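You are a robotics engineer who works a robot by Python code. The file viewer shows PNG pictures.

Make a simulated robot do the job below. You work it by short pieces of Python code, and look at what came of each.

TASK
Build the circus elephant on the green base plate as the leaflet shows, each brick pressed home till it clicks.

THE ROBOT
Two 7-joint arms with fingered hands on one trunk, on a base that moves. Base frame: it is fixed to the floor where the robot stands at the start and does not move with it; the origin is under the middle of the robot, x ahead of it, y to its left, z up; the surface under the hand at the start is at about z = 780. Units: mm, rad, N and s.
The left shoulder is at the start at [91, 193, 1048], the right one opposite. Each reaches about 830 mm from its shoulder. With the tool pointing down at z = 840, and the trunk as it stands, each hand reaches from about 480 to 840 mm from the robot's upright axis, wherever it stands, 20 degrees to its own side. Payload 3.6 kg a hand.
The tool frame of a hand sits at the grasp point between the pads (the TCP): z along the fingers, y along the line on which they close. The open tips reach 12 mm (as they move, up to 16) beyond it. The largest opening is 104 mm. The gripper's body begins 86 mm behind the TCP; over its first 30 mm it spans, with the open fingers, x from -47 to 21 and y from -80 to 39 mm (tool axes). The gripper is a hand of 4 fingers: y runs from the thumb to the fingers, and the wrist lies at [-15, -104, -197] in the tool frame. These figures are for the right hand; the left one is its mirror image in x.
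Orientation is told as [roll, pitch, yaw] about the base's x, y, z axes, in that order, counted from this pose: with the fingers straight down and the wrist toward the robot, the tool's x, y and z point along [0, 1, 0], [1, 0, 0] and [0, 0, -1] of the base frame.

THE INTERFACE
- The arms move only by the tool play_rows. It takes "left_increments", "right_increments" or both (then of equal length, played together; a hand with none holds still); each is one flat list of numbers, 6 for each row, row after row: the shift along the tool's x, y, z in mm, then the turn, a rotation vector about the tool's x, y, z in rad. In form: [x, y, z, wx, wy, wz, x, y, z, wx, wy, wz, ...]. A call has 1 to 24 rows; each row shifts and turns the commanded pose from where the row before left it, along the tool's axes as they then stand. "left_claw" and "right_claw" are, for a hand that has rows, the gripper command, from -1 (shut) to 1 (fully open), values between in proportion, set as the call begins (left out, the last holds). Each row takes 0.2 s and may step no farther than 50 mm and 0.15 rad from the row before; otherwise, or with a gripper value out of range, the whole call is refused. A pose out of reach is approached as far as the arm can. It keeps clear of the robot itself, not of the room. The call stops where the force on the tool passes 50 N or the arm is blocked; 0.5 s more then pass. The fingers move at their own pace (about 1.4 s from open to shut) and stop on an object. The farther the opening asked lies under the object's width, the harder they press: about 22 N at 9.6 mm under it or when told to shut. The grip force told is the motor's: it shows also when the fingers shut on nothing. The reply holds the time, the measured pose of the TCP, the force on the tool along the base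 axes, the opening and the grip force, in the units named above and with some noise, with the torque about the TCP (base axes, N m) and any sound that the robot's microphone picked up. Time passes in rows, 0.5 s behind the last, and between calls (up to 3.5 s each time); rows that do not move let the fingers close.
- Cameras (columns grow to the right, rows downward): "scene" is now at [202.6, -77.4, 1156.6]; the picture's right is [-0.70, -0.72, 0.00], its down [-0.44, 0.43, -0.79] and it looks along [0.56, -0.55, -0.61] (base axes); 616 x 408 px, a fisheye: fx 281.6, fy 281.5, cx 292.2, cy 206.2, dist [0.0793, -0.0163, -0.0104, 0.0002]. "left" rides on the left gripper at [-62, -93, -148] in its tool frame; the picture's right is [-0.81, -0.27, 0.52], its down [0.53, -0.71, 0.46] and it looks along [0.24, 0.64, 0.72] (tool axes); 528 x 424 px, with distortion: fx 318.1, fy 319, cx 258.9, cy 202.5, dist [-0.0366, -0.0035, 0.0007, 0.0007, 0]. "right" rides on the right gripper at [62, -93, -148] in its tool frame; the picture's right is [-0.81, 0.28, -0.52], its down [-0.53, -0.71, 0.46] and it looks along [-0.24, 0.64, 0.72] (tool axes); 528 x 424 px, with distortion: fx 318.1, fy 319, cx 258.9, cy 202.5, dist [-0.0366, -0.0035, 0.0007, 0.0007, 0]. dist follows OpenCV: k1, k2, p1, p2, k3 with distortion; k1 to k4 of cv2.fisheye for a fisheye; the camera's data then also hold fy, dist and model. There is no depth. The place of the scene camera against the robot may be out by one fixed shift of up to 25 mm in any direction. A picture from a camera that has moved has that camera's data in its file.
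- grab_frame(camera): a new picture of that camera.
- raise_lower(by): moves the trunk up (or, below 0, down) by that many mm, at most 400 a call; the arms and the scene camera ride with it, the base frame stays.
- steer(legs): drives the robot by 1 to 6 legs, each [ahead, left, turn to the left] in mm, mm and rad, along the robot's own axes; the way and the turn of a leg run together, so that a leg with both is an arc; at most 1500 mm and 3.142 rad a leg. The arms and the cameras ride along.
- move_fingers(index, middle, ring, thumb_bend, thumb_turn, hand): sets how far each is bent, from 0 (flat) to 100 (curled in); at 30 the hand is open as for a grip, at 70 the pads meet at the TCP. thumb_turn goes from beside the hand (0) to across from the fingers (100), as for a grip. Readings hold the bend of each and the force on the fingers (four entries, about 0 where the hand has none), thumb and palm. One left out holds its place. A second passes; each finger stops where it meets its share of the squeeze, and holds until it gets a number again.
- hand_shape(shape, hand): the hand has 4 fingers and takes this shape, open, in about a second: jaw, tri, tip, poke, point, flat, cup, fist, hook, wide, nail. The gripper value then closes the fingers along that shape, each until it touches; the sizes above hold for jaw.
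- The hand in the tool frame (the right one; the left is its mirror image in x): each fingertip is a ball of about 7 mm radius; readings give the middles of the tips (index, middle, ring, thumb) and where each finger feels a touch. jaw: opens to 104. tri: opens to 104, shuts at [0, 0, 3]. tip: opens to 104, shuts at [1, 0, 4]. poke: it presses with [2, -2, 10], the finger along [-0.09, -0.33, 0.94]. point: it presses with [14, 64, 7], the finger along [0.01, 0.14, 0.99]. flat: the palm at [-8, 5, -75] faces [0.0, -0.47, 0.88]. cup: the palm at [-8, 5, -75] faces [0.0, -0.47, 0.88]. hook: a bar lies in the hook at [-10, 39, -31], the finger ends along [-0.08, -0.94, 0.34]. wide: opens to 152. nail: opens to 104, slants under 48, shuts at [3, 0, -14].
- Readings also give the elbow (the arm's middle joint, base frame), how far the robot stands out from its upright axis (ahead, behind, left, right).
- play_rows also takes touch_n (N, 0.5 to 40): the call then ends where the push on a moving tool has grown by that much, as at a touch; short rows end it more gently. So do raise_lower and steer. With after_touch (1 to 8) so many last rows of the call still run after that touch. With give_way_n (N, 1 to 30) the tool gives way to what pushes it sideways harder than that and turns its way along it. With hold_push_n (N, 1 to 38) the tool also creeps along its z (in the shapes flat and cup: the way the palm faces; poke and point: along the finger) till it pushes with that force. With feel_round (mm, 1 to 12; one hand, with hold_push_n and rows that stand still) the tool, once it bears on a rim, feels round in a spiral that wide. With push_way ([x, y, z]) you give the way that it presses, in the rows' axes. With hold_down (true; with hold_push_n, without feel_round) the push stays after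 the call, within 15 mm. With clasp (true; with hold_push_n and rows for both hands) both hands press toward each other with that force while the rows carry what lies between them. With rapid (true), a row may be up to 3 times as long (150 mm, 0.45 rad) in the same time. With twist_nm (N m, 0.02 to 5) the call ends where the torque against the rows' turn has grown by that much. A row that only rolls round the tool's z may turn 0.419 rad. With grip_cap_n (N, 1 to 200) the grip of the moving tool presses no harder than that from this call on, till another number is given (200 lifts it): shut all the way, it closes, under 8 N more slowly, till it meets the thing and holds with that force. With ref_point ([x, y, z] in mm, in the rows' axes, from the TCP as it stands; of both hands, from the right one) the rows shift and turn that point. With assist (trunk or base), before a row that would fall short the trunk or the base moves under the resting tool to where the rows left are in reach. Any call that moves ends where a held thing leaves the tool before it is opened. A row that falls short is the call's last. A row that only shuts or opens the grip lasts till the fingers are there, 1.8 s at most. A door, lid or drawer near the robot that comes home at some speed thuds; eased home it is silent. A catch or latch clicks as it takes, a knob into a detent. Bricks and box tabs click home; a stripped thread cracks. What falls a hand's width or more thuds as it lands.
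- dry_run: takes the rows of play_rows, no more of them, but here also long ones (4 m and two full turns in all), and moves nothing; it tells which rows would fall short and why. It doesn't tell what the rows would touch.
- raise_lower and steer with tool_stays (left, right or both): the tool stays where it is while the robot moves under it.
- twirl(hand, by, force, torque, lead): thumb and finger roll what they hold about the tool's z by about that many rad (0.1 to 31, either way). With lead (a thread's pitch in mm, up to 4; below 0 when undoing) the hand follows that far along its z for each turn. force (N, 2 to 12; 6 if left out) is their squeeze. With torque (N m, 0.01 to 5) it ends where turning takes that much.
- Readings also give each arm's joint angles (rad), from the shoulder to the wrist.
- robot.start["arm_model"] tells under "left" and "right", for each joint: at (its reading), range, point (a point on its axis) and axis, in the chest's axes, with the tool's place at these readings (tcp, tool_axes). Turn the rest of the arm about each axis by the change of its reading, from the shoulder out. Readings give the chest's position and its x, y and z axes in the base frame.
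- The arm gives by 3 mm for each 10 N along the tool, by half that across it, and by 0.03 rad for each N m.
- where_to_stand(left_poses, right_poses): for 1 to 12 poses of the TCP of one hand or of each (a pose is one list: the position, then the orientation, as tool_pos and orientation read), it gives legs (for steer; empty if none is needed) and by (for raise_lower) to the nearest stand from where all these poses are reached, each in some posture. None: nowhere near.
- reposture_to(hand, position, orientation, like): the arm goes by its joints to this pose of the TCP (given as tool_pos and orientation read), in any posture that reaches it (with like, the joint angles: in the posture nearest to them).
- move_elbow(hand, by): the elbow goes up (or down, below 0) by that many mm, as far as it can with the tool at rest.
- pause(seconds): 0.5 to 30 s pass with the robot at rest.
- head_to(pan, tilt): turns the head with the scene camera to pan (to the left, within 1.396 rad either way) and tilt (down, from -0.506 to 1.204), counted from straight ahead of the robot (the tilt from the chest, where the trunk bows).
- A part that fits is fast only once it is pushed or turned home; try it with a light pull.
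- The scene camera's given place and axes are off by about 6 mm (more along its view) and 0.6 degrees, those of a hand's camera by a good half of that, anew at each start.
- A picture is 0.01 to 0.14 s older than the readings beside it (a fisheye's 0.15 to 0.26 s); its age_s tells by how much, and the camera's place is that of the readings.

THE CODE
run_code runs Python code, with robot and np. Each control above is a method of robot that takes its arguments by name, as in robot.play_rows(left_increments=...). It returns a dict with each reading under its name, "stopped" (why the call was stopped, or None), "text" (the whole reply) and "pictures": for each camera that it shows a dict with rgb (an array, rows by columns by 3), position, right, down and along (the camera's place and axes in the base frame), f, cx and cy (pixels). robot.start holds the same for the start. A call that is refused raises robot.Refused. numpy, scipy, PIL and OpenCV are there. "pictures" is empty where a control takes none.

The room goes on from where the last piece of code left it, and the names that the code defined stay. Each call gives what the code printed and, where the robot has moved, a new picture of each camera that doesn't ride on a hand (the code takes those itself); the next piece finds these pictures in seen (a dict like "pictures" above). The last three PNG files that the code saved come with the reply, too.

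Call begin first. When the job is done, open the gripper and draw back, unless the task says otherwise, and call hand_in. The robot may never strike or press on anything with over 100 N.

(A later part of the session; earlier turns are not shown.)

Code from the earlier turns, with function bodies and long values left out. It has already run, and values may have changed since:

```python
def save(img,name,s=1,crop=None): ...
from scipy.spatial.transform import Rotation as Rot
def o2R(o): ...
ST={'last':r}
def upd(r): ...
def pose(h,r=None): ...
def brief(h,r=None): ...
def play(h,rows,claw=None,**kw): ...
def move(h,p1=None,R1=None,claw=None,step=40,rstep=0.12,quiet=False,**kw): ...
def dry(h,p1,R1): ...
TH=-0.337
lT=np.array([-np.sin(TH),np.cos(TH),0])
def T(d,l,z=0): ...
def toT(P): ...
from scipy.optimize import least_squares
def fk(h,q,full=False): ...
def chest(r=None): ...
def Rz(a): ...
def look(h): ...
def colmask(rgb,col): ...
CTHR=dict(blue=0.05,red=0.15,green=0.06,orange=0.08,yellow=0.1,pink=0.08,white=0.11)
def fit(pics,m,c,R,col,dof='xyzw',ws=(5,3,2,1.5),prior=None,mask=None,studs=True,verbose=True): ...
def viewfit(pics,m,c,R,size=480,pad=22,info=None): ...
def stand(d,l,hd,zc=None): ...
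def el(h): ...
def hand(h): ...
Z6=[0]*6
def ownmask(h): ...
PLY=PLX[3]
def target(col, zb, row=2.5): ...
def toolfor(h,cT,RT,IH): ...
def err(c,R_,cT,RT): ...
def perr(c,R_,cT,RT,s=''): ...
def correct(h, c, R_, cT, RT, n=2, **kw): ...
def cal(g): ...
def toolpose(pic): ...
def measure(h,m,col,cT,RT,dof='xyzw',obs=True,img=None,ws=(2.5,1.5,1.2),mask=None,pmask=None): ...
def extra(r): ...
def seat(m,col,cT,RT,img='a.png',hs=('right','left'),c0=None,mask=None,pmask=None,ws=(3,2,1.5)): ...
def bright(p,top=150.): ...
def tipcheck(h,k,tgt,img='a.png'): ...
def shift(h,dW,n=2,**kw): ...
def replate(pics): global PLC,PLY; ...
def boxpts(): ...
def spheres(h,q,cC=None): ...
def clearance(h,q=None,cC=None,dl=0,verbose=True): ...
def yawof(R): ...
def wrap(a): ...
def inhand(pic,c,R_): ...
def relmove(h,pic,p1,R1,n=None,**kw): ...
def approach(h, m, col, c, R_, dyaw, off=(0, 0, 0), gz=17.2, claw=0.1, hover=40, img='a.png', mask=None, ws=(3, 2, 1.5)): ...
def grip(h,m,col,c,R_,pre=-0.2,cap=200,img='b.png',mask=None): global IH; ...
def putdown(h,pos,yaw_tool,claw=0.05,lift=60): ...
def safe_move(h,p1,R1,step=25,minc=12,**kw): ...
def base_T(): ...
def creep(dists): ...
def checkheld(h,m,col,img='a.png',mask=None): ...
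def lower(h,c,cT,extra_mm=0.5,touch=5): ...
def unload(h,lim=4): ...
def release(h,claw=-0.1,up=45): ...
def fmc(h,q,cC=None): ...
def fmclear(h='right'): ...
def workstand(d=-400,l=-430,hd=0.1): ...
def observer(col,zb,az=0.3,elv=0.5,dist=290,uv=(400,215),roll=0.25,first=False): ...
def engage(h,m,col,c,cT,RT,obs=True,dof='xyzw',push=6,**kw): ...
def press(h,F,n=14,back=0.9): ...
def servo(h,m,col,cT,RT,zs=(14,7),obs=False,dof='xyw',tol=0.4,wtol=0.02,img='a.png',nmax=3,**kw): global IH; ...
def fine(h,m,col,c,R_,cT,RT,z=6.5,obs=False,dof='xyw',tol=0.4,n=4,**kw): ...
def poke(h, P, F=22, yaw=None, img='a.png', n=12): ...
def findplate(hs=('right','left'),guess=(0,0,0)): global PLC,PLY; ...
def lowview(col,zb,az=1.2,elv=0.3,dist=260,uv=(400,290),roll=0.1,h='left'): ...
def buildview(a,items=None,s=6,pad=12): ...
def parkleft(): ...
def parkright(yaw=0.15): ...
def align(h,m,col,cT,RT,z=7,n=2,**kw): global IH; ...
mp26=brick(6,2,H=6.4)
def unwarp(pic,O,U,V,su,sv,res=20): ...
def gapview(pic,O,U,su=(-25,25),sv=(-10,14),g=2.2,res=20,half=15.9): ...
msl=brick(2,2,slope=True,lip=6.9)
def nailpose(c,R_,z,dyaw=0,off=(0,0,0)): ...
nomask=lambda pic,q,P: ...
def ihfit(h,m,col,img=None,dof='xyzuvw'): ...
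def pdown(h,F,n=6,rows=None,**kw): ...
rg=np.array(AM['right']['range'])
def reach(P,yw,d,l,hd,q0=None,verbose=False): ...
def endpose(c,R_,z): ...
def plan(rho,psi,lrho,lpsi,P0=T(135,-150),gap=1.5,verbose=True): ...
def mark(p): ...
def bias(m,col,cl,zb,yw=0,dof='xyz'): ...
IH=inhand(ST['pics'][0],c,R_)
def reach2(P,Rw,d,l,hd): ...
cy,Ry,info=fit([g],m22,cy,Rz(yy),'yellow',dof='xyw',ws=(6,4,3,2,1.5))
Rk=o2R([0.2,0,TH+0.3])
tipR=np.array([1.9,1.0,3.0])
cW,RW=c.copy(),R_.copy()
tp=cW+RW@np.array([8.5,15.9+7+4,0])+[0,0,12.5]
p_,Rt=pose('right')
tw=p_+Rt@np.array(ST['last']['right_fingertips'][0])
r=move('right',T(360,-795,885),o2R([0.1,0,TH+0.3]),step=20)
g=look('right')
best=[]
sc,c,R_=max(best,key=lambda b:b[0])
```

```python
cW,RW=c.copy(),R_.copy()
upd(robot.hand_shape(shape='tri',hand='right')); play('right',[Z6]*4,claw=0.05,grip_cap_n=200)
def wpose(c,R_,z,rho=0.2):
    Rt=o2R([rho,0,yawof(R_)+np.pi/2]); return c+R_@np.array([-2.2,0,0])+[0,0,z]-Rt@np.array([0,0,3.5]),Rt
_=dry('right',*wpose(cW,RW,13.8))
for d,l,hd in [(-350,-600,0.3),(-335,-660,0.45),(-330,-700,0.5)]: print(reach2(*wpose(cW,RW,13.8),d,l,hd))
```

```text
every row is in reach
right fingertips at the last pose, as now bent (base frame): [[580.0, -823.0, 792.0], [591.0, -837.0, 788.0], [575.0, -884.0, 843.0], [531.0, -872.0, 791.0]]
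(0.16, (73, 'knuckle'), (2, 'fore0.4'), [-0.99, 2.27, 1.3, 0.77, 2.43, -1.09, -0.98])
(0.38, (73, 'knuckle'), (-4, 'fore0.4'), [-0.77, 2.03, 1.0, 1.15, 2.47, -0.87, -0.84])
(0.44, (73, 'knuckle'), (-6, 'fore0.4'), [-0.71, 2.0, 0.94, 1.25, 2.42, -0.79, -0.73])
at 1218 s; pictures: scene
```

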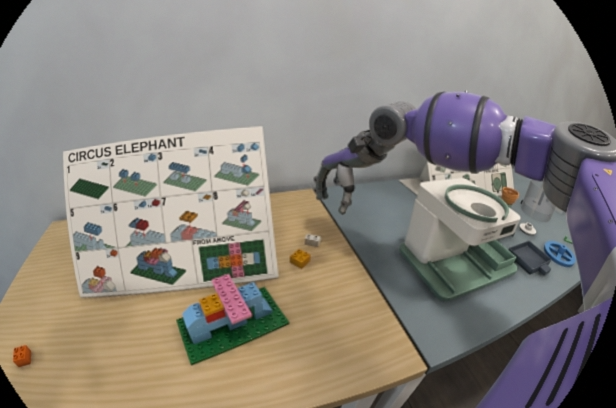

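```python
def bestq(P,Rw,cC=None,q0=None):
    c_,C_=cC or chest(); pl_=C_.T@(P-c_); Rl_=C_.T@Rw; out=[]
    q=np.array(q0 or ST['last']['right_joint angles'])
    for q2 in (1.8,2.0,2.2,2.35,2.5):
        def f(q):
            a,B=fk('right',q); return np.r_[a-pl_,200*Rot.from_matrix(B@Rl_.T).as_rotvec(),30*(q[1]-q2)]
        s=least_squares(f,np.clip(q,rg[:,0]+0.04,rg[:,1]-0.04),bounds=(rg[:,0]+0.03,rg[:,1]-0.03)); q=s.x
        if np.linalg.norm(s.fun[:6])<1.5: out.append((q2,fmc('right',q,cC)[0],round(float(np.minimum(q-rg[:,0],rg[:,1]-q).min()),2)))
    return out
print(chest()[0])
for d,l,hd in [(-350,-600,0.3),(-335,-660,0.45),(-330,-620,0.3),(-320,-560,0.2)]:
    for dy,rho in [(0,0.2),(0,0),(-0.45,0.2)]:
        print(d,l,hd,dy,rho,bestq(*wpose(cW,RW@Rz(dy),13.8,rho),stand(d,l,TH+hd)))
```

```text
[  11.9 -463.6 1066.8]
-350 -600 0.3 0 0.2 [(2.2, -3, 0.05), (2.35, 13, 0.03), (2.5, 13, 0.03)]
-350 -600 0.3 0 0 [(2.0, -1, 0.06), (2.2, 20, 0.36), (2.35, 32, 0.03), (2.5, 33, 0.03)]
-350 -600 0.3 -0.45 0.2 [(1.8, -10, 0.04), (2.0, -10, 0.04), (2.2, 20, 0.3), (2.35, 27, 0.03), (2.5, 28, 0.03)]
-335 -660 0.45 0 0.2 [(1.8, -20, 0.03), (2.0, -12, 0.24), (2.2, 9, 0.03), (2.35, 10, 0.03)]
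-335 -660 0.45 0 0 [(1.8, -13, 0.04), (2.0, 12, 0.57), (2.2, 31, 0.03), (2.35, 32, 0.03)]
-335 -660 0.45 -0.45 0.2 [(1.8, -19, 0.03), (2.0, 11, 0.57), (2.2, 27, 0.03), (2.35, 29, 0.03)]
-330 -620 0.3 0 0.2 [(2.0, -16, 0.05), (2.2, -16, 0.03), (2.35, -15, 0.03)]
-330 -620 0.3 0 0 [(1.8, -9, 0.06), (2.0, -9, 0.06), (2.2, -9, 0.03), (2.35, -9, 0.03)]
-330 -620 0.3 -0.45 0.2 [(1.8, -18, 0.04), (2.0, -17, 0.04), (2.2, 19, 0.37), (2.35, 27, 0.03), (2.5, 28, 0.03)]
-320 -560 0.2 0 0.2 [(2.2, -2, 0.06), (2.35, 15, 0.05), (2.5, 16, 0.03)]
-320 -560 0.2 0 0 [(2.0, 1, 0.06), (2.2, 1, 0.03), (2.35, 1, 0.03)]
-320 -560 0.2 -0.45 0.2 [(1.8, -8, 0.04), (2.0, -8, 0.04), (2.2, 19, 0.37), (2.35, 29, 0.03), (2.5, 30, 0.03)]
at 1218 s; pictures: none, as the robot has not moved
```

```python
print(robot.start['chest'] if 'chest' in robot.start else [k for k in robot.start if 'chest' in k], [ (k,ST['last'][k]) for k in ST['last'] if 'chest' in k or 'trunk' in k])
for d,l,hd in [(-350,-600,0.3),(-335,-660,0.45),(-330,-640,0.35)]:
  for dz in (60,120):
    for dy,rho in [(0,0.2),(-0.5,0.2)]:
        cc,CC=stand(d,l,TH+hd); print(d,l,hd,dz,dy,rho,bestq(*wpose(cW,RW@Rz(dy),13.8,rho),(cc+[0,0,dz],CC)))
```

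```text
['chest position', 'chest axes'] [('trunk travel left (down, up)', [-283.0, 253.0]), ('chest position', [11.9, -463.6, 1066.8]), ('chest axes', [[0.8183, -0.0257, -0.5743], [0.0314, 0.9995, 0.0], [0.574, -0.018, 0.8187]])]
-350 -600 0.3 60 0 0.2 [(2.2, 14, 0.03), (2.35, 16, 0.05), (2.5, 19, 0.03)]
-350 -600 0.3 60 -0.5 0.2 [(1.8, 9, 0.03), (2.0, 9, 0.03), (2.2, 27, 0.35), (2.35, 34, 0.03), (2.5, 35, 0.03)]
-350 -600 0.3 120 0 0.2 []
-350 -600 0.3 120 -0.5 0.2 [(2.0, 29, 0.03), (2.2, 29, 0.03), (2.35, 37, 0.03), (2.5, 37, 0.03)]
-335 -660 0.45 60 0 0.2 [(1.8, 1, 0.03), (2.0, 1, 0.03), (2.2, 15, 0.03), (2.35, 16, 0.03)]
-335 -660 0.45 60 -0.5 0.2 [(1.8, 2, 0.03), (2.0, 20, 0.47), (2.2, 35, 0.03), (2.35, 36, 0.03)]
-335 -660 0.45 120 0 0.2 [(2.0, 18, 0.03), (2.2, 19, 0.03), (2.35, 20, 0.03)]
-335 -660 0.45 120 -0.5 0.2 [(1.8, 21, 0.03), (2.0, 21, 0.04), (2.2, 37, 0.03), (2.35, 38, 0.03)]
-330 -640 0.35 60 0 0.2 [(2.0, 1, 0.03), (2.2, 8, 0.16), (2.35, 15, 0.03), (2.5, 16, 0.03)]
-330 -640 0.35 60 -0.5 0.2 [(1.8, 2, 0.03), (2.0, 2, 0.03), (2.2, 29, 0.32), (2.35, 35, 0.03), (2.5, 36, 0.03)]
-330 -640 0.35 120 0 0.2 [(2.2, 19, 0.03), (2.35, 19, 0.03), (2.5, 20, 0.03)]
-330 -640 0.35 120 -0.5 0.2 [(1.8, 21, 0.03), (2.0, 21, 0.03), (2.2, 33, 0.25), (2.35, 37, 0.03), (2.5, 38, 0.03)]
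at 1218 s; pictures: none, as the robot has not moved
```

```python
upd(robot.hand_shape(shape='poke',hand='right'))
Rk=o2R([0.05,0,TH+0.4])
tp=cW+RW@np.array([-15.9-7-5,11,0])+[0,0,13]
r=move('right',tp+[0,0,32]-Rk@tipR,Rk,step=15,touch_n=3); clearance('right'); fmclear()
p_,Rt=pose('right'); tw=p_+Rt@np.array(ST['last']['right_fingertips'][0])
r=shift('right',tp-tw,n=6,touch_n=2); brief('right'); assert not r['stopped']; fmclear()
shift('right',RW@np.array([4,0,0]),n=2,touch_n=3)
r=shift('right',RW@np.array([10,3,0]),n=7,touch_n=3); r=shift('right',RW@np.array([8,0,0]),n=6,touch_n=3); brief('right')
shift('right',RW@np.array([-6,4,0]),n=2); shift('right',[0,0,40],n=4)
r=move('right',T(365,-800,885),o2R([0.1,0,TH+0.3]),step=20); fmclear()
g=look('right'); save(g['rgb'],'a.png',2)
best=[]
for dy in (-0.3,-0.55,-0.8):
  for dl in (6,12):
    c,R_,info=fit([g],msl,cW+RW@np.array([dl,0,0]),RW@Rz(dy),'white',dof='xyw',ws=(8,6,4,3,2,1.5),verbose=False); best.append((info['ne'][0]+8*info['ns'][0],c,R_))
sc,c,R_=max(best,key=lambda b:b[0]); print(sc,toT(c),yawof(R_)-TH)
save(viewfit([g],msl,c,R_,size=500,pad=20),'b.png')
```

```text
right t 1223.1 pos [550.5, -825.2, 825.9] o [0.052, 0.004, 0.065] F [0.3, -0.2, 0.5] M [-0.01, -0.02, -0.01] w 0.1 g 0.1 stopped None []
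   leaflet [(44, 'palm2'), (51, 'knuckle'), (63, 'idx')] wall [(229, 'knuckle'), (242, 'mid'), (245, 'palm2')]
   formula maker (52, 'fore0.4')
right t 1224.7 pos [552.0, -826.2, 793.7] o [0.053, 0.004, 0.065] F [0.1, 0.3, 0.4] M [0.01, 0.01, 0.01] w 0.1 g 0.1 stopped None []
   formula maker (36, 'fore0.4')
right t 1228.7 pos [567.9, -842.7, 792.9] o [0.052, 0.004, 0.063] F [-0.6, -0.4, 0.0] M [0.0, -0.01, -0.01] w 0.1 g 0.0 stopped None []
right t 1231.9 pos [547.7, -891.3, 883.5] o [0.096, 0.004, -0.037] F [0.1, 0.1, -0.2] M [-0.02, 0.0, -0.02] w 0.1 g 0.0 stopped None []
   formula maker (66, 'fore0.4')
111 [ 376.96 -770.62  778.  ] -0.9340767851455569
at 1232 s; pictures: scene, a.png, b.png
```

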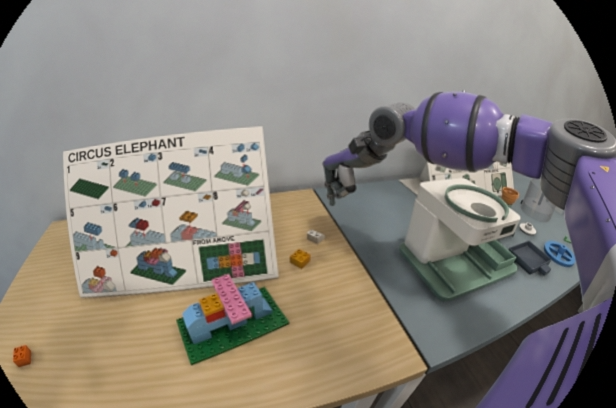

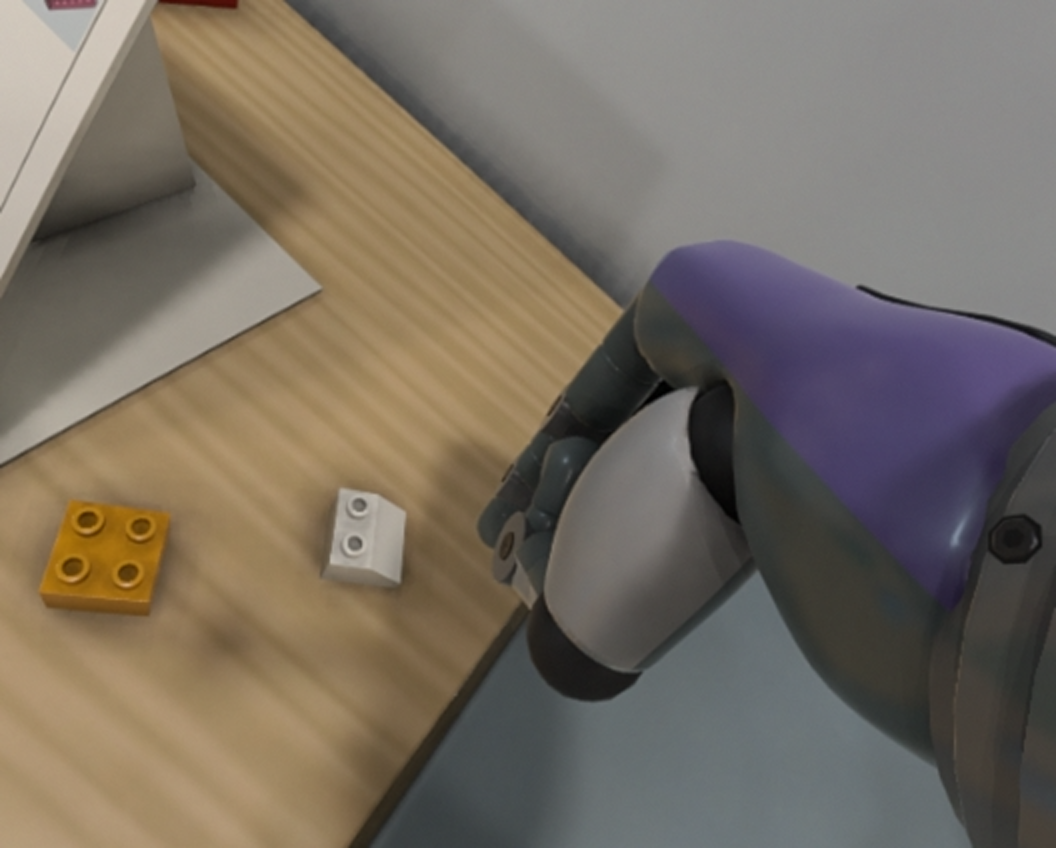

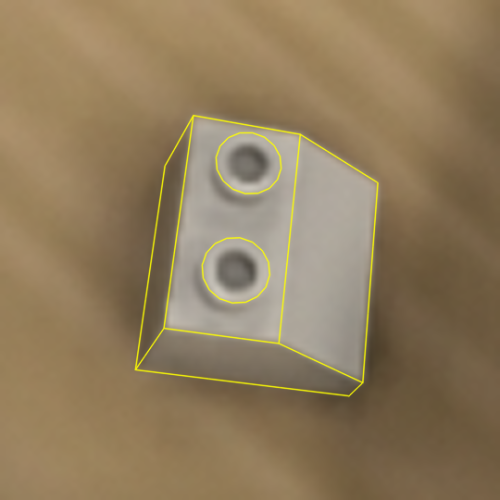

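```python
cW,RW=c.copy(),R_.copy()
upd(robot.hand_shape(shape='tri',hand='right')); play('right',[Z6]*4,claw=0.05)
r=move('right',*wpose(cW,RW,55,0.17),step=15,touch_n=3); el('right'); fm=fmclear()
g=look('right'); c,R_,info=fit([g],msl,cW,RW,'white',dof='xyw',ws=(4,3,2,1.5),mask=ownmask('right'))
for z in (36,22,14.5):
    if fm<14: print('too close'); break
    r=relmove('right',g,*wpose(c,R_,z,0.17),touch_n=2.5); print(r['stopped']); fm=fmclear()
    g=look('right'); c,R_,info=fit([g],msl,c,R_,'white',dof='xyw',ws=(3,2,1.5),mask=ownmask('right'))
    p_,Rt=toolpose(g); print('   tips in brick',[(R_.T@(p_+Rt@np.array(t)-c)).round(1).tolist() for k,t in enumerate(ST['last']['right_fingertips']) if k!=2])
    if r['stopped']: break
save(viewfit([bright(g)],msl,c,R_,size=600,pad=40),'a.png')
```

```text
right t 1238.2 pos [567.6, -863.6, 837.8] o [0.174, -0.007, 0.299] F [0.5, 0.3, -0.1] M [0.0, 0.01, 0.02] w 54.4 g 0.0 stopped None []
   tcp [ 375.87 -768.55  837.8 ] elbow [  42.49 -938.12 1080.1 ] wrist [ 319.76 -869.56 1029.06] q [-0.768, 2.114, 1.14, 1.114, 2.21, -0.817, -0.435]
   formula maker (28, 'fore0.4')
fit [ 567.63 -865.42  778.  ] rpy [0.0, 0.0, -1.277] [40] [2] med 0.07 sd [0.09 0.11 0.2 ]
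None
   formula maker (14, 'fore0.4')
fit [ 567.32 -865.57  778.  ] rpy [0.0, 0.0, -1.27] [44] [2] med 0.06 sd [0.09 0.08 0.17]
   tips in brick [[-8.9, 35.1, 35.3], [7.4, 34.1, 33.6], [-1.1, -34.4, 35.1]]
None
   formula maker (6, 'fore0.4')
fit [ 567.6  -865.61  778.  ] rpy [0.0, 0.0, -1.274] [45] [2] med 0.06 sd [0.09 0.08 0.18]
   tips in brick [[-10.2, 34.1, 22.8], [6.1, 33.2, 21.1], [-2.0, -35.4, 23.0]]
too close
at 1242 s; pictures: scene, a.png
```

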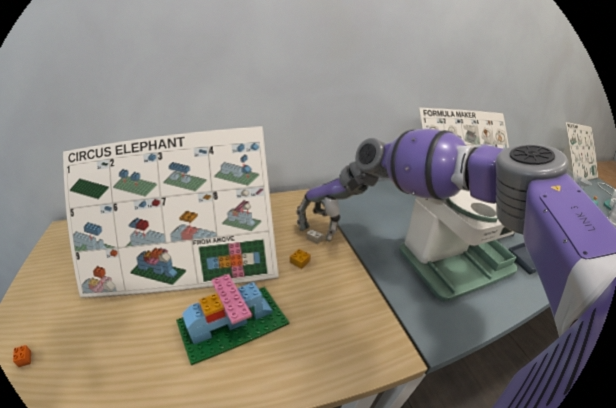

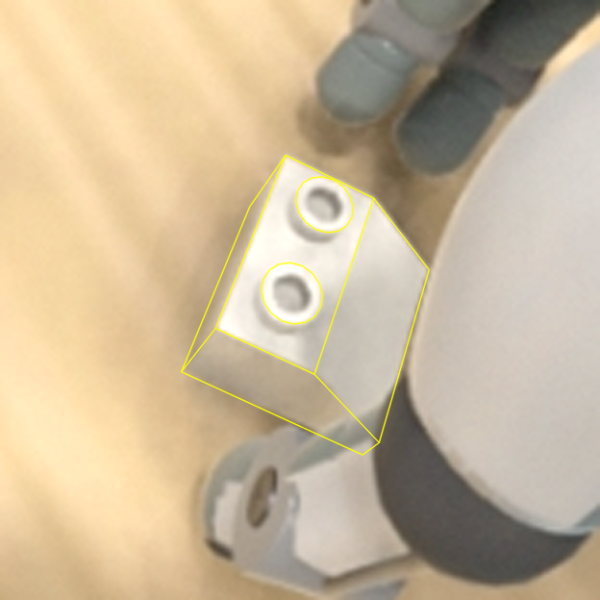

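```python
el('right'); r=upd(robot.move_elbow(hand='right',by=70)); print(r['stopped']); el('right'); fm=fmclear()
g=look('right'); c,R_,info=fit([g],msl,c,R_,'white',dof='xyw',ws=(4,3,2,1.5),mask=ownmask('right'))
if fm>12:
    r=relmove('right',g,*wpose(c,R_,14.3,0.17),touch_n=2.5); print(r['stopped']); fm=fmclear()
    g=look('right'); c,R_,info=fit([g],msl,c,R_,'white',dof='xyw',ws=(3,2,1.5),mask=ownmask('right'))
    p_,Rt=toolpose(g); print('   tips in brick',[(R_.T@(p_+Rt@np.array(t)-c)).round(1).tolist() for k,t in enumerate(ST['last']['right_fingertips']) if k!=2])
save(viewfit([bright(g)],msl,c,R_,size=600,pad=40),'a.png')
```

```text
tcp [ 374.77 -769.04  804.2 ] elbow [  47.66 -935.35 1065.3 ] wrist [ 320.93 -869.14  995.67] q [-0.846, 2.131, 1.143, 1.086, 2.239, -0.768, -0.48]
None
   tcp [ 374.79 -768.5   804.2 ] elbow [  55.27 -911.39 1109.7 ] wrist [ 320.93 -869.26  996.33] q [-0.586, 2.26, 0.585, 1.087, 2.784, -0.641, -0.745]
   formula maker (25, 'fore0.3')
fit [ 567.72 -865.87  778.  ] rpy [0.0, 0.0, -1.276] [42] [2] med 0.07 sd [0.1  0.08 0.18]
None
   formula maker (19, 'fore0.3')
fit [ 568.21 -865.49  778.  ] rpy [0.0, 0.0, -1.278] [37] [2] med 0.10 sd [0.13 0.11 0.29]
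   tips in brick [[-10.1, 33.2, 14.8], [6.2, 32.3, 13.0], [-1.8, -36.3, 14.9]]
at 1245 s; pictures: scene, a.png
```

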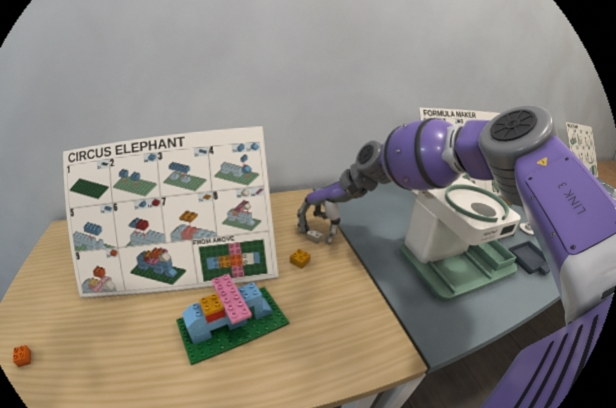

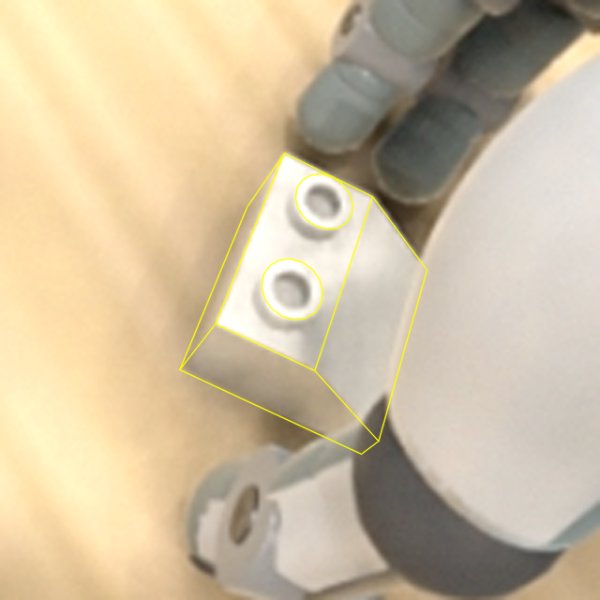

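```python
r=shift('right',R_@np.array([-0.4,1.6,-1.2]),n=2,touch_n=2.5); print(r['stopped'])
c,R_=grip('right',msl,'white',c,R_)
p_,Rt=pose('right'); print('   tips in brick',[(R_.T@(p_+Rt@np.array(t)-c)).round(1).tolist() for k,t in enumerate(ST['last']['right_fingertips']) if k!=2]); fmclear()
```

```text
None
   w 30.4 g 5.2 tips [[8.6, 21.1, 4.3], [-9.2, 21.9, 3.0], [-24.7, -7.3, -57.0], [-0.2, -21.3, 2.5]] ff [1.9, 1.4, 0.1, 0.0, 3.4, 0.1] F [0.0, -1.0, 0.5] None
   w 26.3 g 22.0 tips [[8.8, 20.5, 3.3], [-8.9, 20.1, 2.5], [-24.9, -6.0, -63.0], [1.4, -21.0, 1.8]] ff [10.9, 9.3, 0.0, 0.0, 20.2, 0.0] F [-0.1, 0.0, -0.4] None
fit [ 567.7  -865.39  778.  ] rpy [0.0, 0.0, -1.268] [35] [2] med 0.08 sd [0.12 0.07 0.15]
  IH [-4.47 -0.15 16.2 ] [-3.14  0.17  3.14] [[8.9, 16.2, 3.8], [-8.5, 15.7, 2.9], None, [0.1, -15.7, 2.1]]
   tips in brick [[-10.8, 20.9, 14.2], [6.8, 20.4, 12.0], [-2.1, -20.2, 15.1]]
   formula maker (18, 'fore0.3')
at 1249 s; pictures: scene, b.png
```

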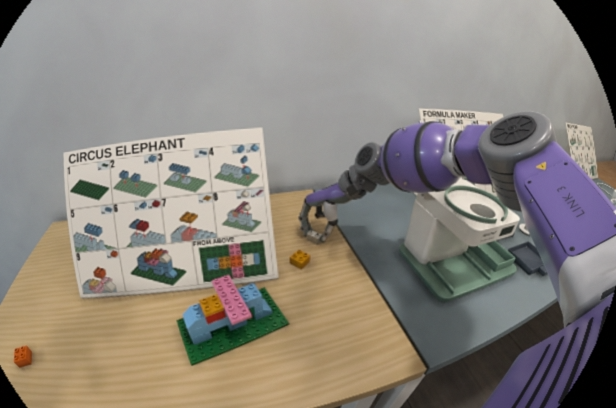

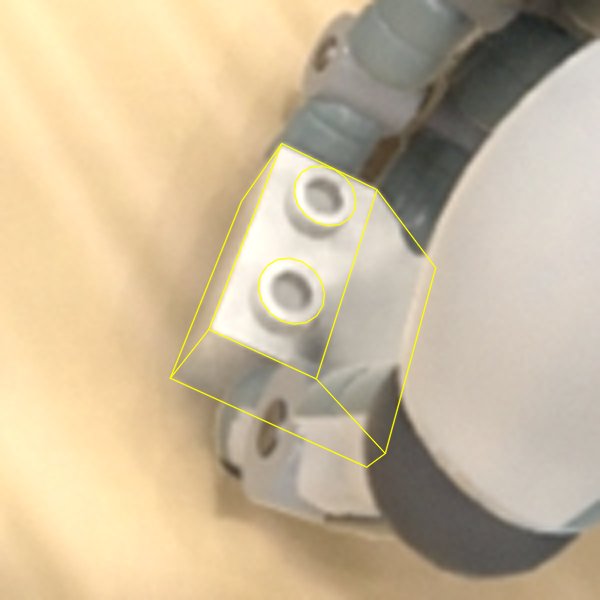

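```python
shift('right',[0,0,16],n=4); fmclear(); ihfit('right',msl,'white')
shift('right',[0,0,110],n=8); fmclear(); clearance('right')
r=move('right',T(200,-750,925),o2R([0.17,0,TH+0.45]),step=25); fmclear(); clearance('right')
parkright(yaw=0.15); workstand(l=-450); hand('right')
g,c6,R6=ihfit('right',msl,'white','a.png')
```

```text
formula maker (24, 'fore0.4')
  shift in tool [-0.34  0.52  0.97] rot mrad [ 5.  1. -7.] [55] [2] [[9.5, 15.8, 4.3], [-9.1, 16.4, 3.5], None, [1.4, -16.3, 3.2]] 
   formula maker (98, 'flange')
   leaflet [(64, 'idx'), (68, 'knuckle'), (76, 'palm2')] wall [(196, 'knuckle'), (206, 'palm2'), (207, 'ring')]
right t 1255.0 pos [408.1, -788.0, 922.3] o [0.17, -0.003, 0.114] F [-0.5, 0.5, -0.4] M [0.01, 0.0, 0.0] w 25.4 g 21.9 stopped None []
   formula maker (95, 'fore0.4')
   leaflet [(118, 'idx'), (119, 'mid'), (126, 'knuckle')] wall [(372, 'knuckle'), (387, 'palm2'), (388, 'ring')]
   tcp [ 180.12 -645.34  919.9 ] elbow [ -26.29 -940.81 1231.  ] wrist [  93.48 -702.77 1117.5 ] q [0.159, 2.258, 0.457, 2.257, 1.358, -0.747, 1.166]
[-64.4, -303.1, -0.234] None
   w 24.8 g 22.2 tips [[6.8, 19.5, 4.7], [-8.9, 20.1, 2.5], [-25.8, -4.4, -66.7], [0.1, -20.6, 4.1]] ff [10.9, 9.0, 0.1, 0.0, 19.8, 0.0] F [0.0, -0.4, -0.1] None
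  shift in tool [-1.26 -0.39  0.17] rot mrad [ 12. -13.  11.] [25] [0] [[6.5, 15.2, 3.3], [-9.2, 15.1, 3.1], None, [-0.1, -15.8, 2.6]]
at 1261 s; pictures: scene, a.png
```

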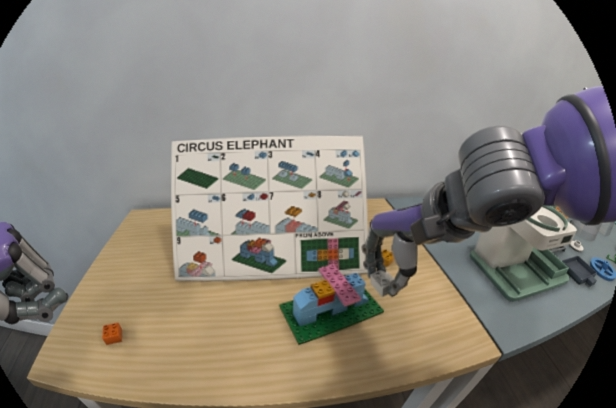

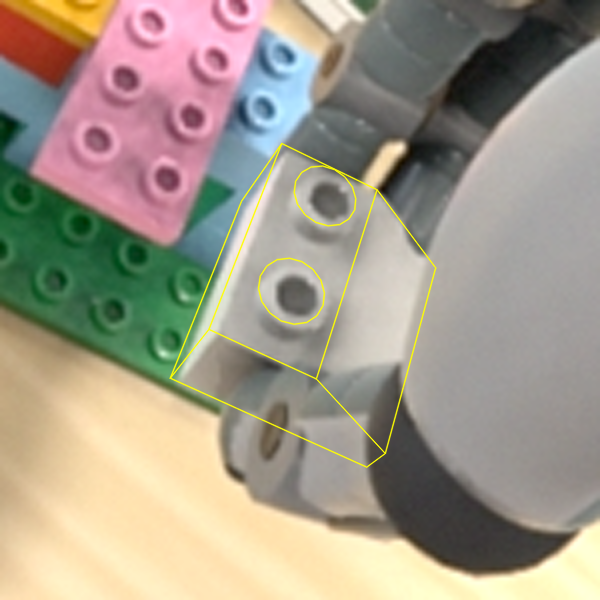

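```python
cT=target(7.5,57.6); RT=Rz(PLY); X=Rz(PLY)[:,0]; Y=Rz(PLY)[:,1]
p,Rt=toolfor('right',cT+[0,0,26]+4*X,RT,IH)
r=move('right',p,Rt,step=20); el('right'); clearance('right'); fmclear()
observer(7.5,68,first=True)
c,R_=measure('right',msl,'white',cT,RT,dof='xyzuvw',img=None,ws=(3,2,1.5,1.2))
save(viewfit([bright(p) for p in ST['pics']],msl,c,R_,size=640,pad=28),'a.png')
```

```text
right t 1262.4 pos [450.0, -636.8, 885.4] o [0.171, 0.005, -0.059] F [-0.4, -0.1, -0.1] M [-0.01, -0.03, -0.01] w 24.8 g 21.9 stopped None []
   tcp [ 189.89 -593.39  885.4 ] elbow [-103.75 -834.97 1192.5 ] wrist [ 102.51 -667.43 1077.14] q [-0.154, 2.297, 0.552, 1.888, 1.62, -0.499, 0.826]
   leaflet [(92, 'mid'), (98, 'idx'), (99, 'knuckle')] wall [(386, 'knuckle'), (401, 'mid'), (403, 'palm2')]
   formula maker (208, 'fore0.4')
left t 1263.5 pos [413.8, -258.6, 1001.2] o [0.135, -0.603, -1.356] F [0.2, -0.6, 0.2] M [-0.01, 0.0, -0.01] w 0.0 g 0.1 stopped None []
   tcp [  30.67 -248.43 1001.2 ] elbow [-319.65   68.25 1036.8 ] wrist [ -83.53  -84.86 1103.07] q [1.164, 1.475, -0.321, 2.293, 2.07, -0.59, -0.532]
   tcp [ 197.47 -470.15  930.5 ] elbow [ -92.04 -107.48  916.1 ] wrist [  84.62 -304.42 1031.23] q [1.611, 0.442, -0.876, 1.784, 1.059, -0.782, -0.072]
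  plate in right [ 0.96  0.82 -0.64] [ 4.2 -4.5 -1.7] [206] [22] med 0.14
  plate in left [-0.31  0.79 -0.  ] [-0.7 -5.2 -1. ] [121] [24] med 0.11
  ERR prior [ 2.84 -1.18 26.84] rot mrad [-4. -5.  4.]
  ERR 6dof  [ 3.16 -1.69 26.63] rot mrad [-18.  23.  13.]
  ERR fit   [49, 31] [2, 2] 0.13 [ 3.16 -1.69 26.63] rot mrad [-18.  23.  13.]
at 1267 s; pictures: scene, a.png
```

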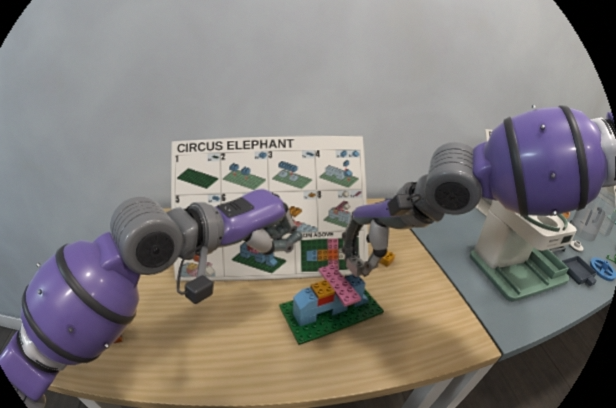

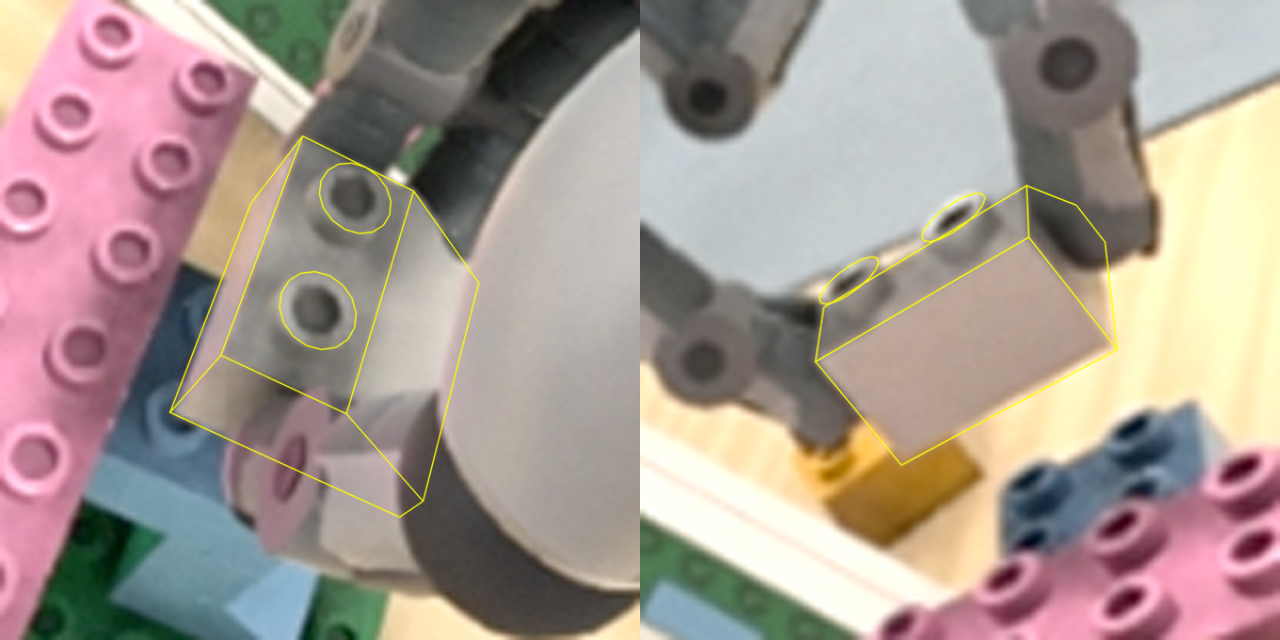

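```python
_cm=colmask
def colmask(rgb,col):
    if col=='grey':
        x=rgb.astype(np.float32); return 0.25-(x.max(-1)-x.min(-1))/(x.sum(-1)+12)
    return _cm(rgb,col)
CTHR['grey']=0.19
c2,R2,info=fit(ST['pics'],msl,c,R_,'grey',dof='xyzuvw',ws=(2,1.5,1.2),mask=ownmask('right'),verbose=False); perr(c2,R2,cT,RT,'grey %s %s %.2f'%(info['ne'],info['ns'],info['med']))
bias(mp26,'pink',5.5,57.6,np.pi/2)
c=(c+c2)/2; R_=Rot.from_matrix([R_,R2]).mean().as_matrix(); IH=inhand(ST['pics'][0],c,R_)
r=correct('right',c,R_,cT+1.6*X+[0,0,13],RT,n=4,touch_n=3); print(r['stopped'])
c,R_=measure('right',msl,'grey',cT,RT,dof='xyzuvw',img=None,ws=(2.5,1.5,1.2)); bias(mp26,'pink',5.5,57.6,np.pi/2)
save(viewfit([bright(p) for p in ST['pics']],msl,c,R_,size=640,pad=28),'a.png')
```

```text
ERR grey [68, 49] [2, 0] 0.11 [ 3.59 -1.78 27.2 ] rot mrad [-16.  -2.  14.]
  bias pink [-0.29  0.26  0.47] [142, 115] [12, 12] 0.16
None
  plate in right [ 0.82  0.59 -0.5 ] [  3.4 -11.7  -1.1] [199] [21] med 0.11
  plate in left [-0.35  0.69 -0.09] [-1.4 -5.3 -1.3] [124] [24] med 0.10
  ERR prior [ 1.81  0.16 12.35] rot mrad [-8.  3.  5.]
  ERR 6dof  [ 1.72 -0.46 12.9 ] rot mrad [-8. -8. -2.]
  ERR fit   [52, 47] [2, 2] 0.11 [ 1.72 -0.46 12.9 ] rot mrad [-8. -8. -2.]
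  bias pink [-0.36  0.38  0.61] [105, 115] [12, 12] 0.17
at 1268 s; pictures: scene, a.png
```

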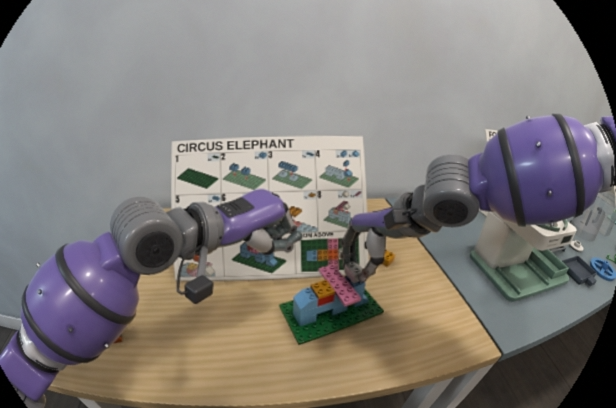

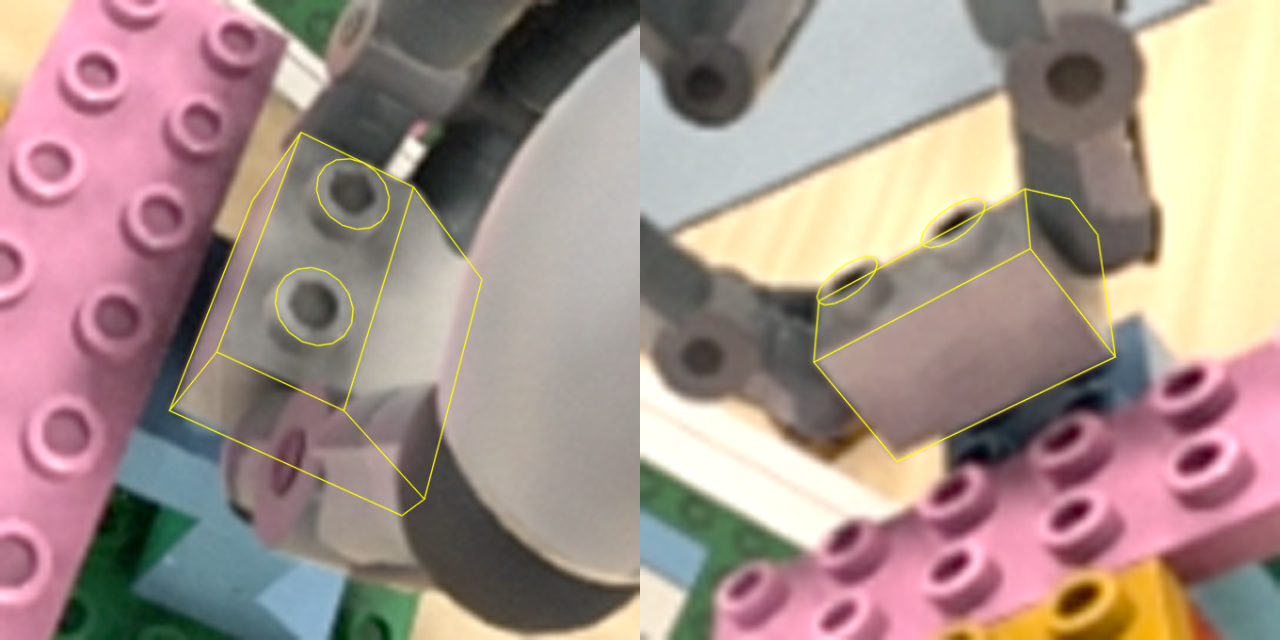

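```python
B=np.array([-0.25,0.35,0.5]); IH=inhand(ST['pics'][0],c,R_)
shift('right',Rz(PLY)@np.array([-0.9,0.6,-6.6]),n=5,touch_n=2.5); brief('right')
c,R_=measure('right',msl,'grey',cT,RT,dof='xyzw',img=None,ws=(2.5,1.5,1.2))
for i in range(3):
    e,w=err(c,R_,cT,RT); e=e-B
    if np.abs(e[:2]).max()<0.4: break
    shift('right',Rz(PLY)@np.array([-e[0]*0.85,-e[1]*0.85,min(0,5.7-e[2])]),n=2,touch_n=2.5)
    c,R_=measure('right',msl,'grey',cT,RT,dof='xyzw',img=None,ws=(2,1.5,1.2))
bias(mp26,'pink',5.5,57.6,np.pi/2)
save(viewfit([bright(p) for p in ST['pics']],msl,c,R_,size=640,pad=28),'a.png')
```

```text
right t 1269.8 pos [450.6, -635.9, 863.9] o [0.165, -0.014, -0.077] F [-0.6, 0.4, 0.6] M [-0.02, 0.01, 0.04] w 24.5 g 22.2 stopped None []
  plate in right [ 0.16  0.65 -0.42] [  2.8 -15.3  -1.3] [206] [21] med 0.12
  plate in left [-0.34  0.72 -0.01] [-1.3 -5.1 -1.2] [125] [24] med 0.10
  ERR prior [1.26 1.15 6.63] rot mrad [ -9.  -7. -10.]
  ERR 6dof  [1.24 1.5  6.66] rot mrad [ 12. -13. -13.]
  ERR fit   [60, 26] [2, 1] 0.10 [1.17 1.14 6.53] rot mrad [ -9.  -7. -14.]
  plate in right [ 0.25  0.29 -0.15] [  0.3 -15.1  -1.3] [208] [20] med 0.12
  plate in left [-0.33  0.66 -0.07] [-1.7 -5.4 -1.2] [129] [25] med 0.11
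  ERR prior [-0.18 -0.27  5.65] rot mrad [ -9.  -5. -10.]
  ERR 6dof  [-0.22 -0.08  5.69] rot mrad [  2.  -9. -12.]
  ERR fit   [63, 32] [2, 1] 0.13 [-0.27 -0.27  5.6 ] rot mrad [ -9.  -5. -14.]
  plate in right [ 0.43  0.65 -0.24] [  0.8 -11.9  -2.3] [210] [20] med 0.12
  plate in left [-0.32  0.7  -0.05] [-1.7 -5.3 -1.2] [131] [25] med 0.10
  ERR prior [0.11 0.48 5.72] rot mrad [ -6.  -5. -10.]
  ERR 6dof  [0.27 1.01 5.65] rot mrad [ 11. -17. -11.]
  ERR fit   [58, 35] [2, 1] 0.11 [0.11 0.63 5.49] rot mrad [ -6.  -5. -16.]
  bias pink [-0.    0.53  0.37] [108, 108] [12, 12] 0.19
at 1273 s; pictures: scene, a.png
```

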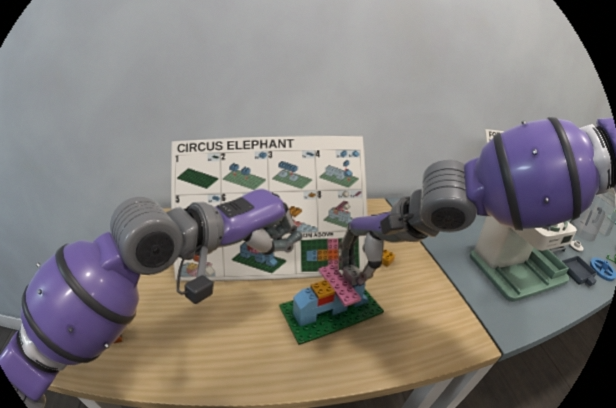

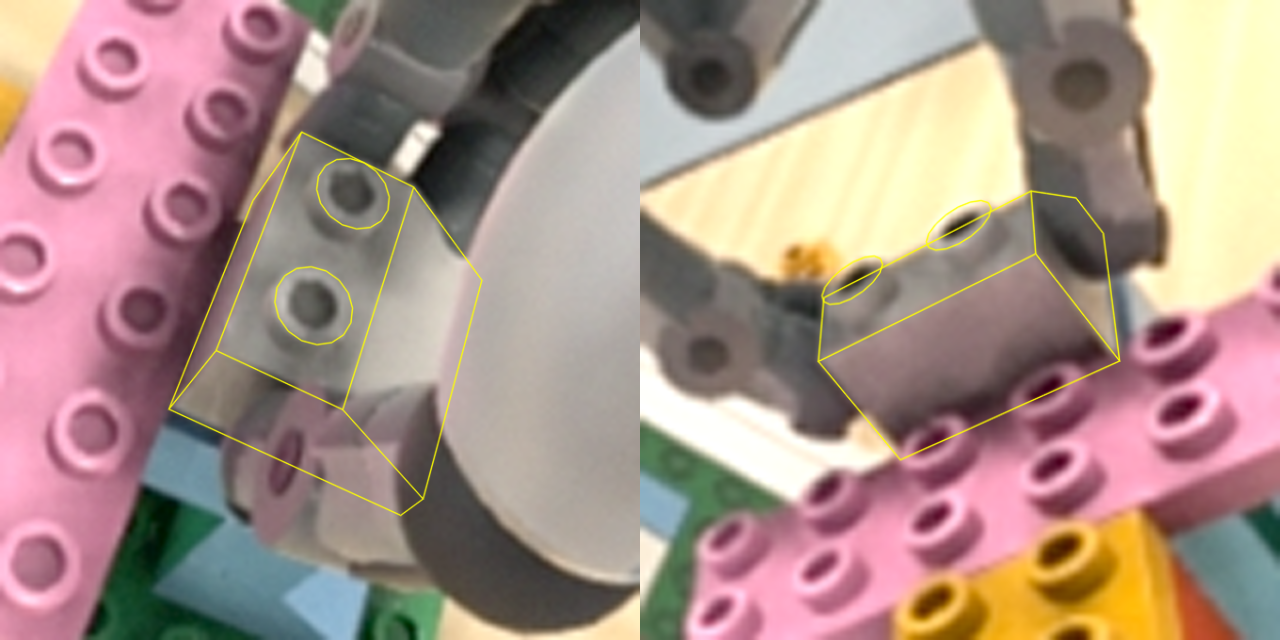

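```python
r=shift('right',[0,0,-5],n=9,touch_n=4); brief('right')
r=pdown('right',7); brief('right'); print(extra(r),r.get('right_touch'))
c,R_=measure('right',msl,'grey',cT,RT,dof='xyzw',img=None,ws=(2.5,1.5,1.2)); bias(mp26,'pink',5.5,57.6,np.pi/2)
save(viewfit([bright(p) for p in ST['pics']],msl,c,R_,size=640,pad=28),'a.png')
```

```text
right t 1275.1 pos [451.9, -632.4, 861.4] o [0.165, -0.014, -0.077] F [-0.3, -0.9, 1.1] M [-0.02, -0.01, 0.03] w 24.5 g 21.7 stopped stopped in row 9 (right hand): the force on the tool changed by as much as was asked; the commanded pose now lies on the row's line, as far along as the tool got []
right t 1276.5 pos [450.7, -633.0, 859.9] o [0.165, -0.016, -0.077] F [-1.2, -1.8, 6.2] M [-0.01, 0.01, 0.04] w 24.5 g 21.6 stopped None []
{'stopped': None, 'stops so far': 2} [[8.1, 15.8, 3.9], [-9.4, 15.4, 3.2], None, [-0.2, -15.7, 2.6]]
  plate in right [ 0.79  1.38 -0.31] [  1.7 -13.7  -1.3] [202] [20] med 0.12
  plate in left [0.62 1.51 0.05] [-0.8 -4.1 -1.2] [105] [25] med 0.09
  ERR prior [-0.53  0.47  2.94] rot mrad [ -5.  -7. -10.]
  ERR 6dof  [-0.23  0.69  3.61] rot mrad [ 12. -29.   1.]
  ERR fit   [41, 34] [2, 1] 0.13 [-0.67  0.27  3.44] rot mrad [-5. -7. -9.]
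  bias pink [-0.12  0.35  0.47] [93, 114] [12, 12] 0.21
at 1277 s; pictures: scene, a.png
```

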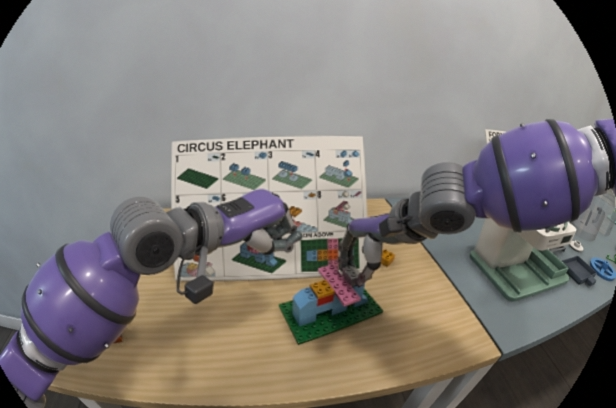

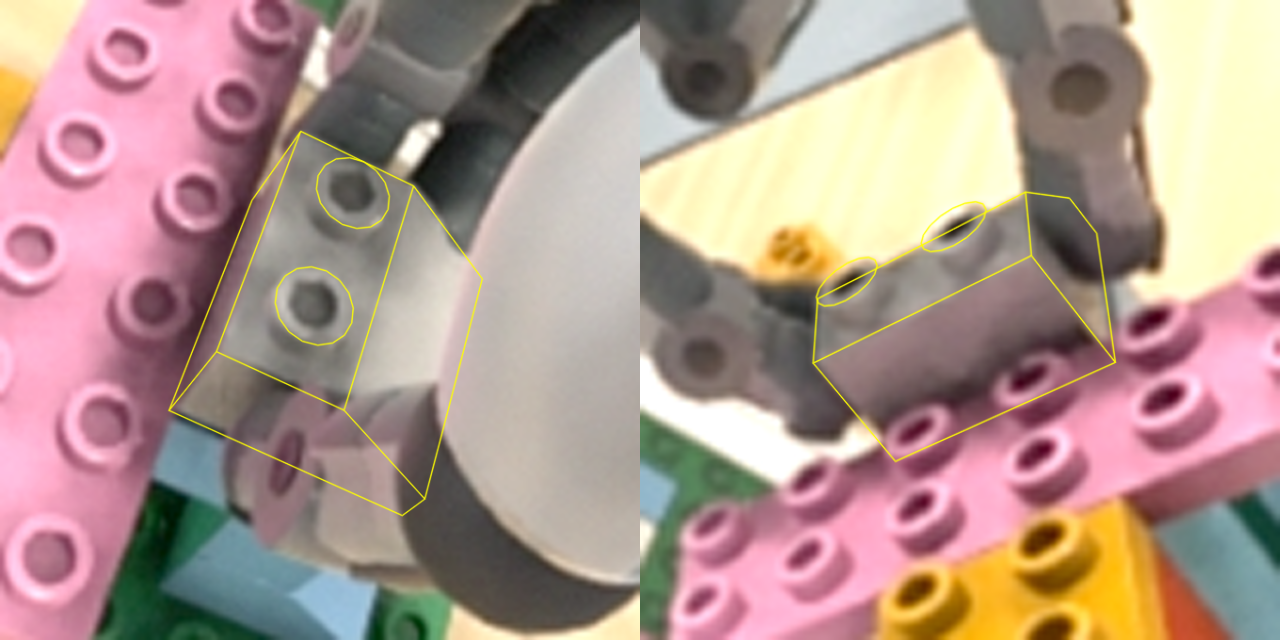

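```python
r=pdown('right',24,rows=[[0,-0.15,0,0,0,0]]*6+[Z6]*8); brief('right'); print(extra(r),r.get('right_mean force'),r.get('right_touch')); hand('right')
c,R_=measure('right',msl,'grey',cT,RT,dof='xyzw',img=None,ws=(3,2,1.5,1.2))
save(viewfit([bright(p) for p in ST['pics']],msl,cT,RT,size=640,pad=28),'a.png')
```

```text
right t 1279.9 pos [454.0, -632.7, 857.3] o [0.169, -0.026, -0.076] F [-2.3, -4.2, 24.0] M [0.04, 0.09, 0.05] w 25.9 g 22.4 stopped None [('heard', 'click')]
{'stopped': None, 'heard': 'click', 'stops so far': 2} [-1.96, -3.82, 23.55] [[7.8, 15.1, 4.0], [-8.5, 15.0, 3.7], None, [-0.4, -17.1, 3.4]]
   w 25.9 g 22.4 tips [[7.8, 18.8, 3.6], [-9.0, 18.9, 2.2], [-25.8, -4.4, -66.7], [0.8, -20.5, 3.0]] ff [12.4, 10.9, 0.1, 0.1, 24.9, 0.1] F [-2.3, -4.2, 24.0] None
  plate in right [1.86 0.96 0.65] [  1.  -19.1  -0.3] [208] [20] med 0.12
  plate in left [0.46 1.15 0.16] [-0.4 -4.5 -0.7] [112] [25] med 0.11
  ERR prior [-0.5   1.02 -1.84] rot mrad [ -1.  -3. -10.]
  ERR 6dof  [0.24 0.95 0.23] rot mrad [ -9. -19.   2.]
  ERR fit   [47, 37] [2, 1] 0.13 [-0.1   0.88  0.27] rot mrad [-1. -3.  2.]
at 1280 s; pictures: scene, a.png
```

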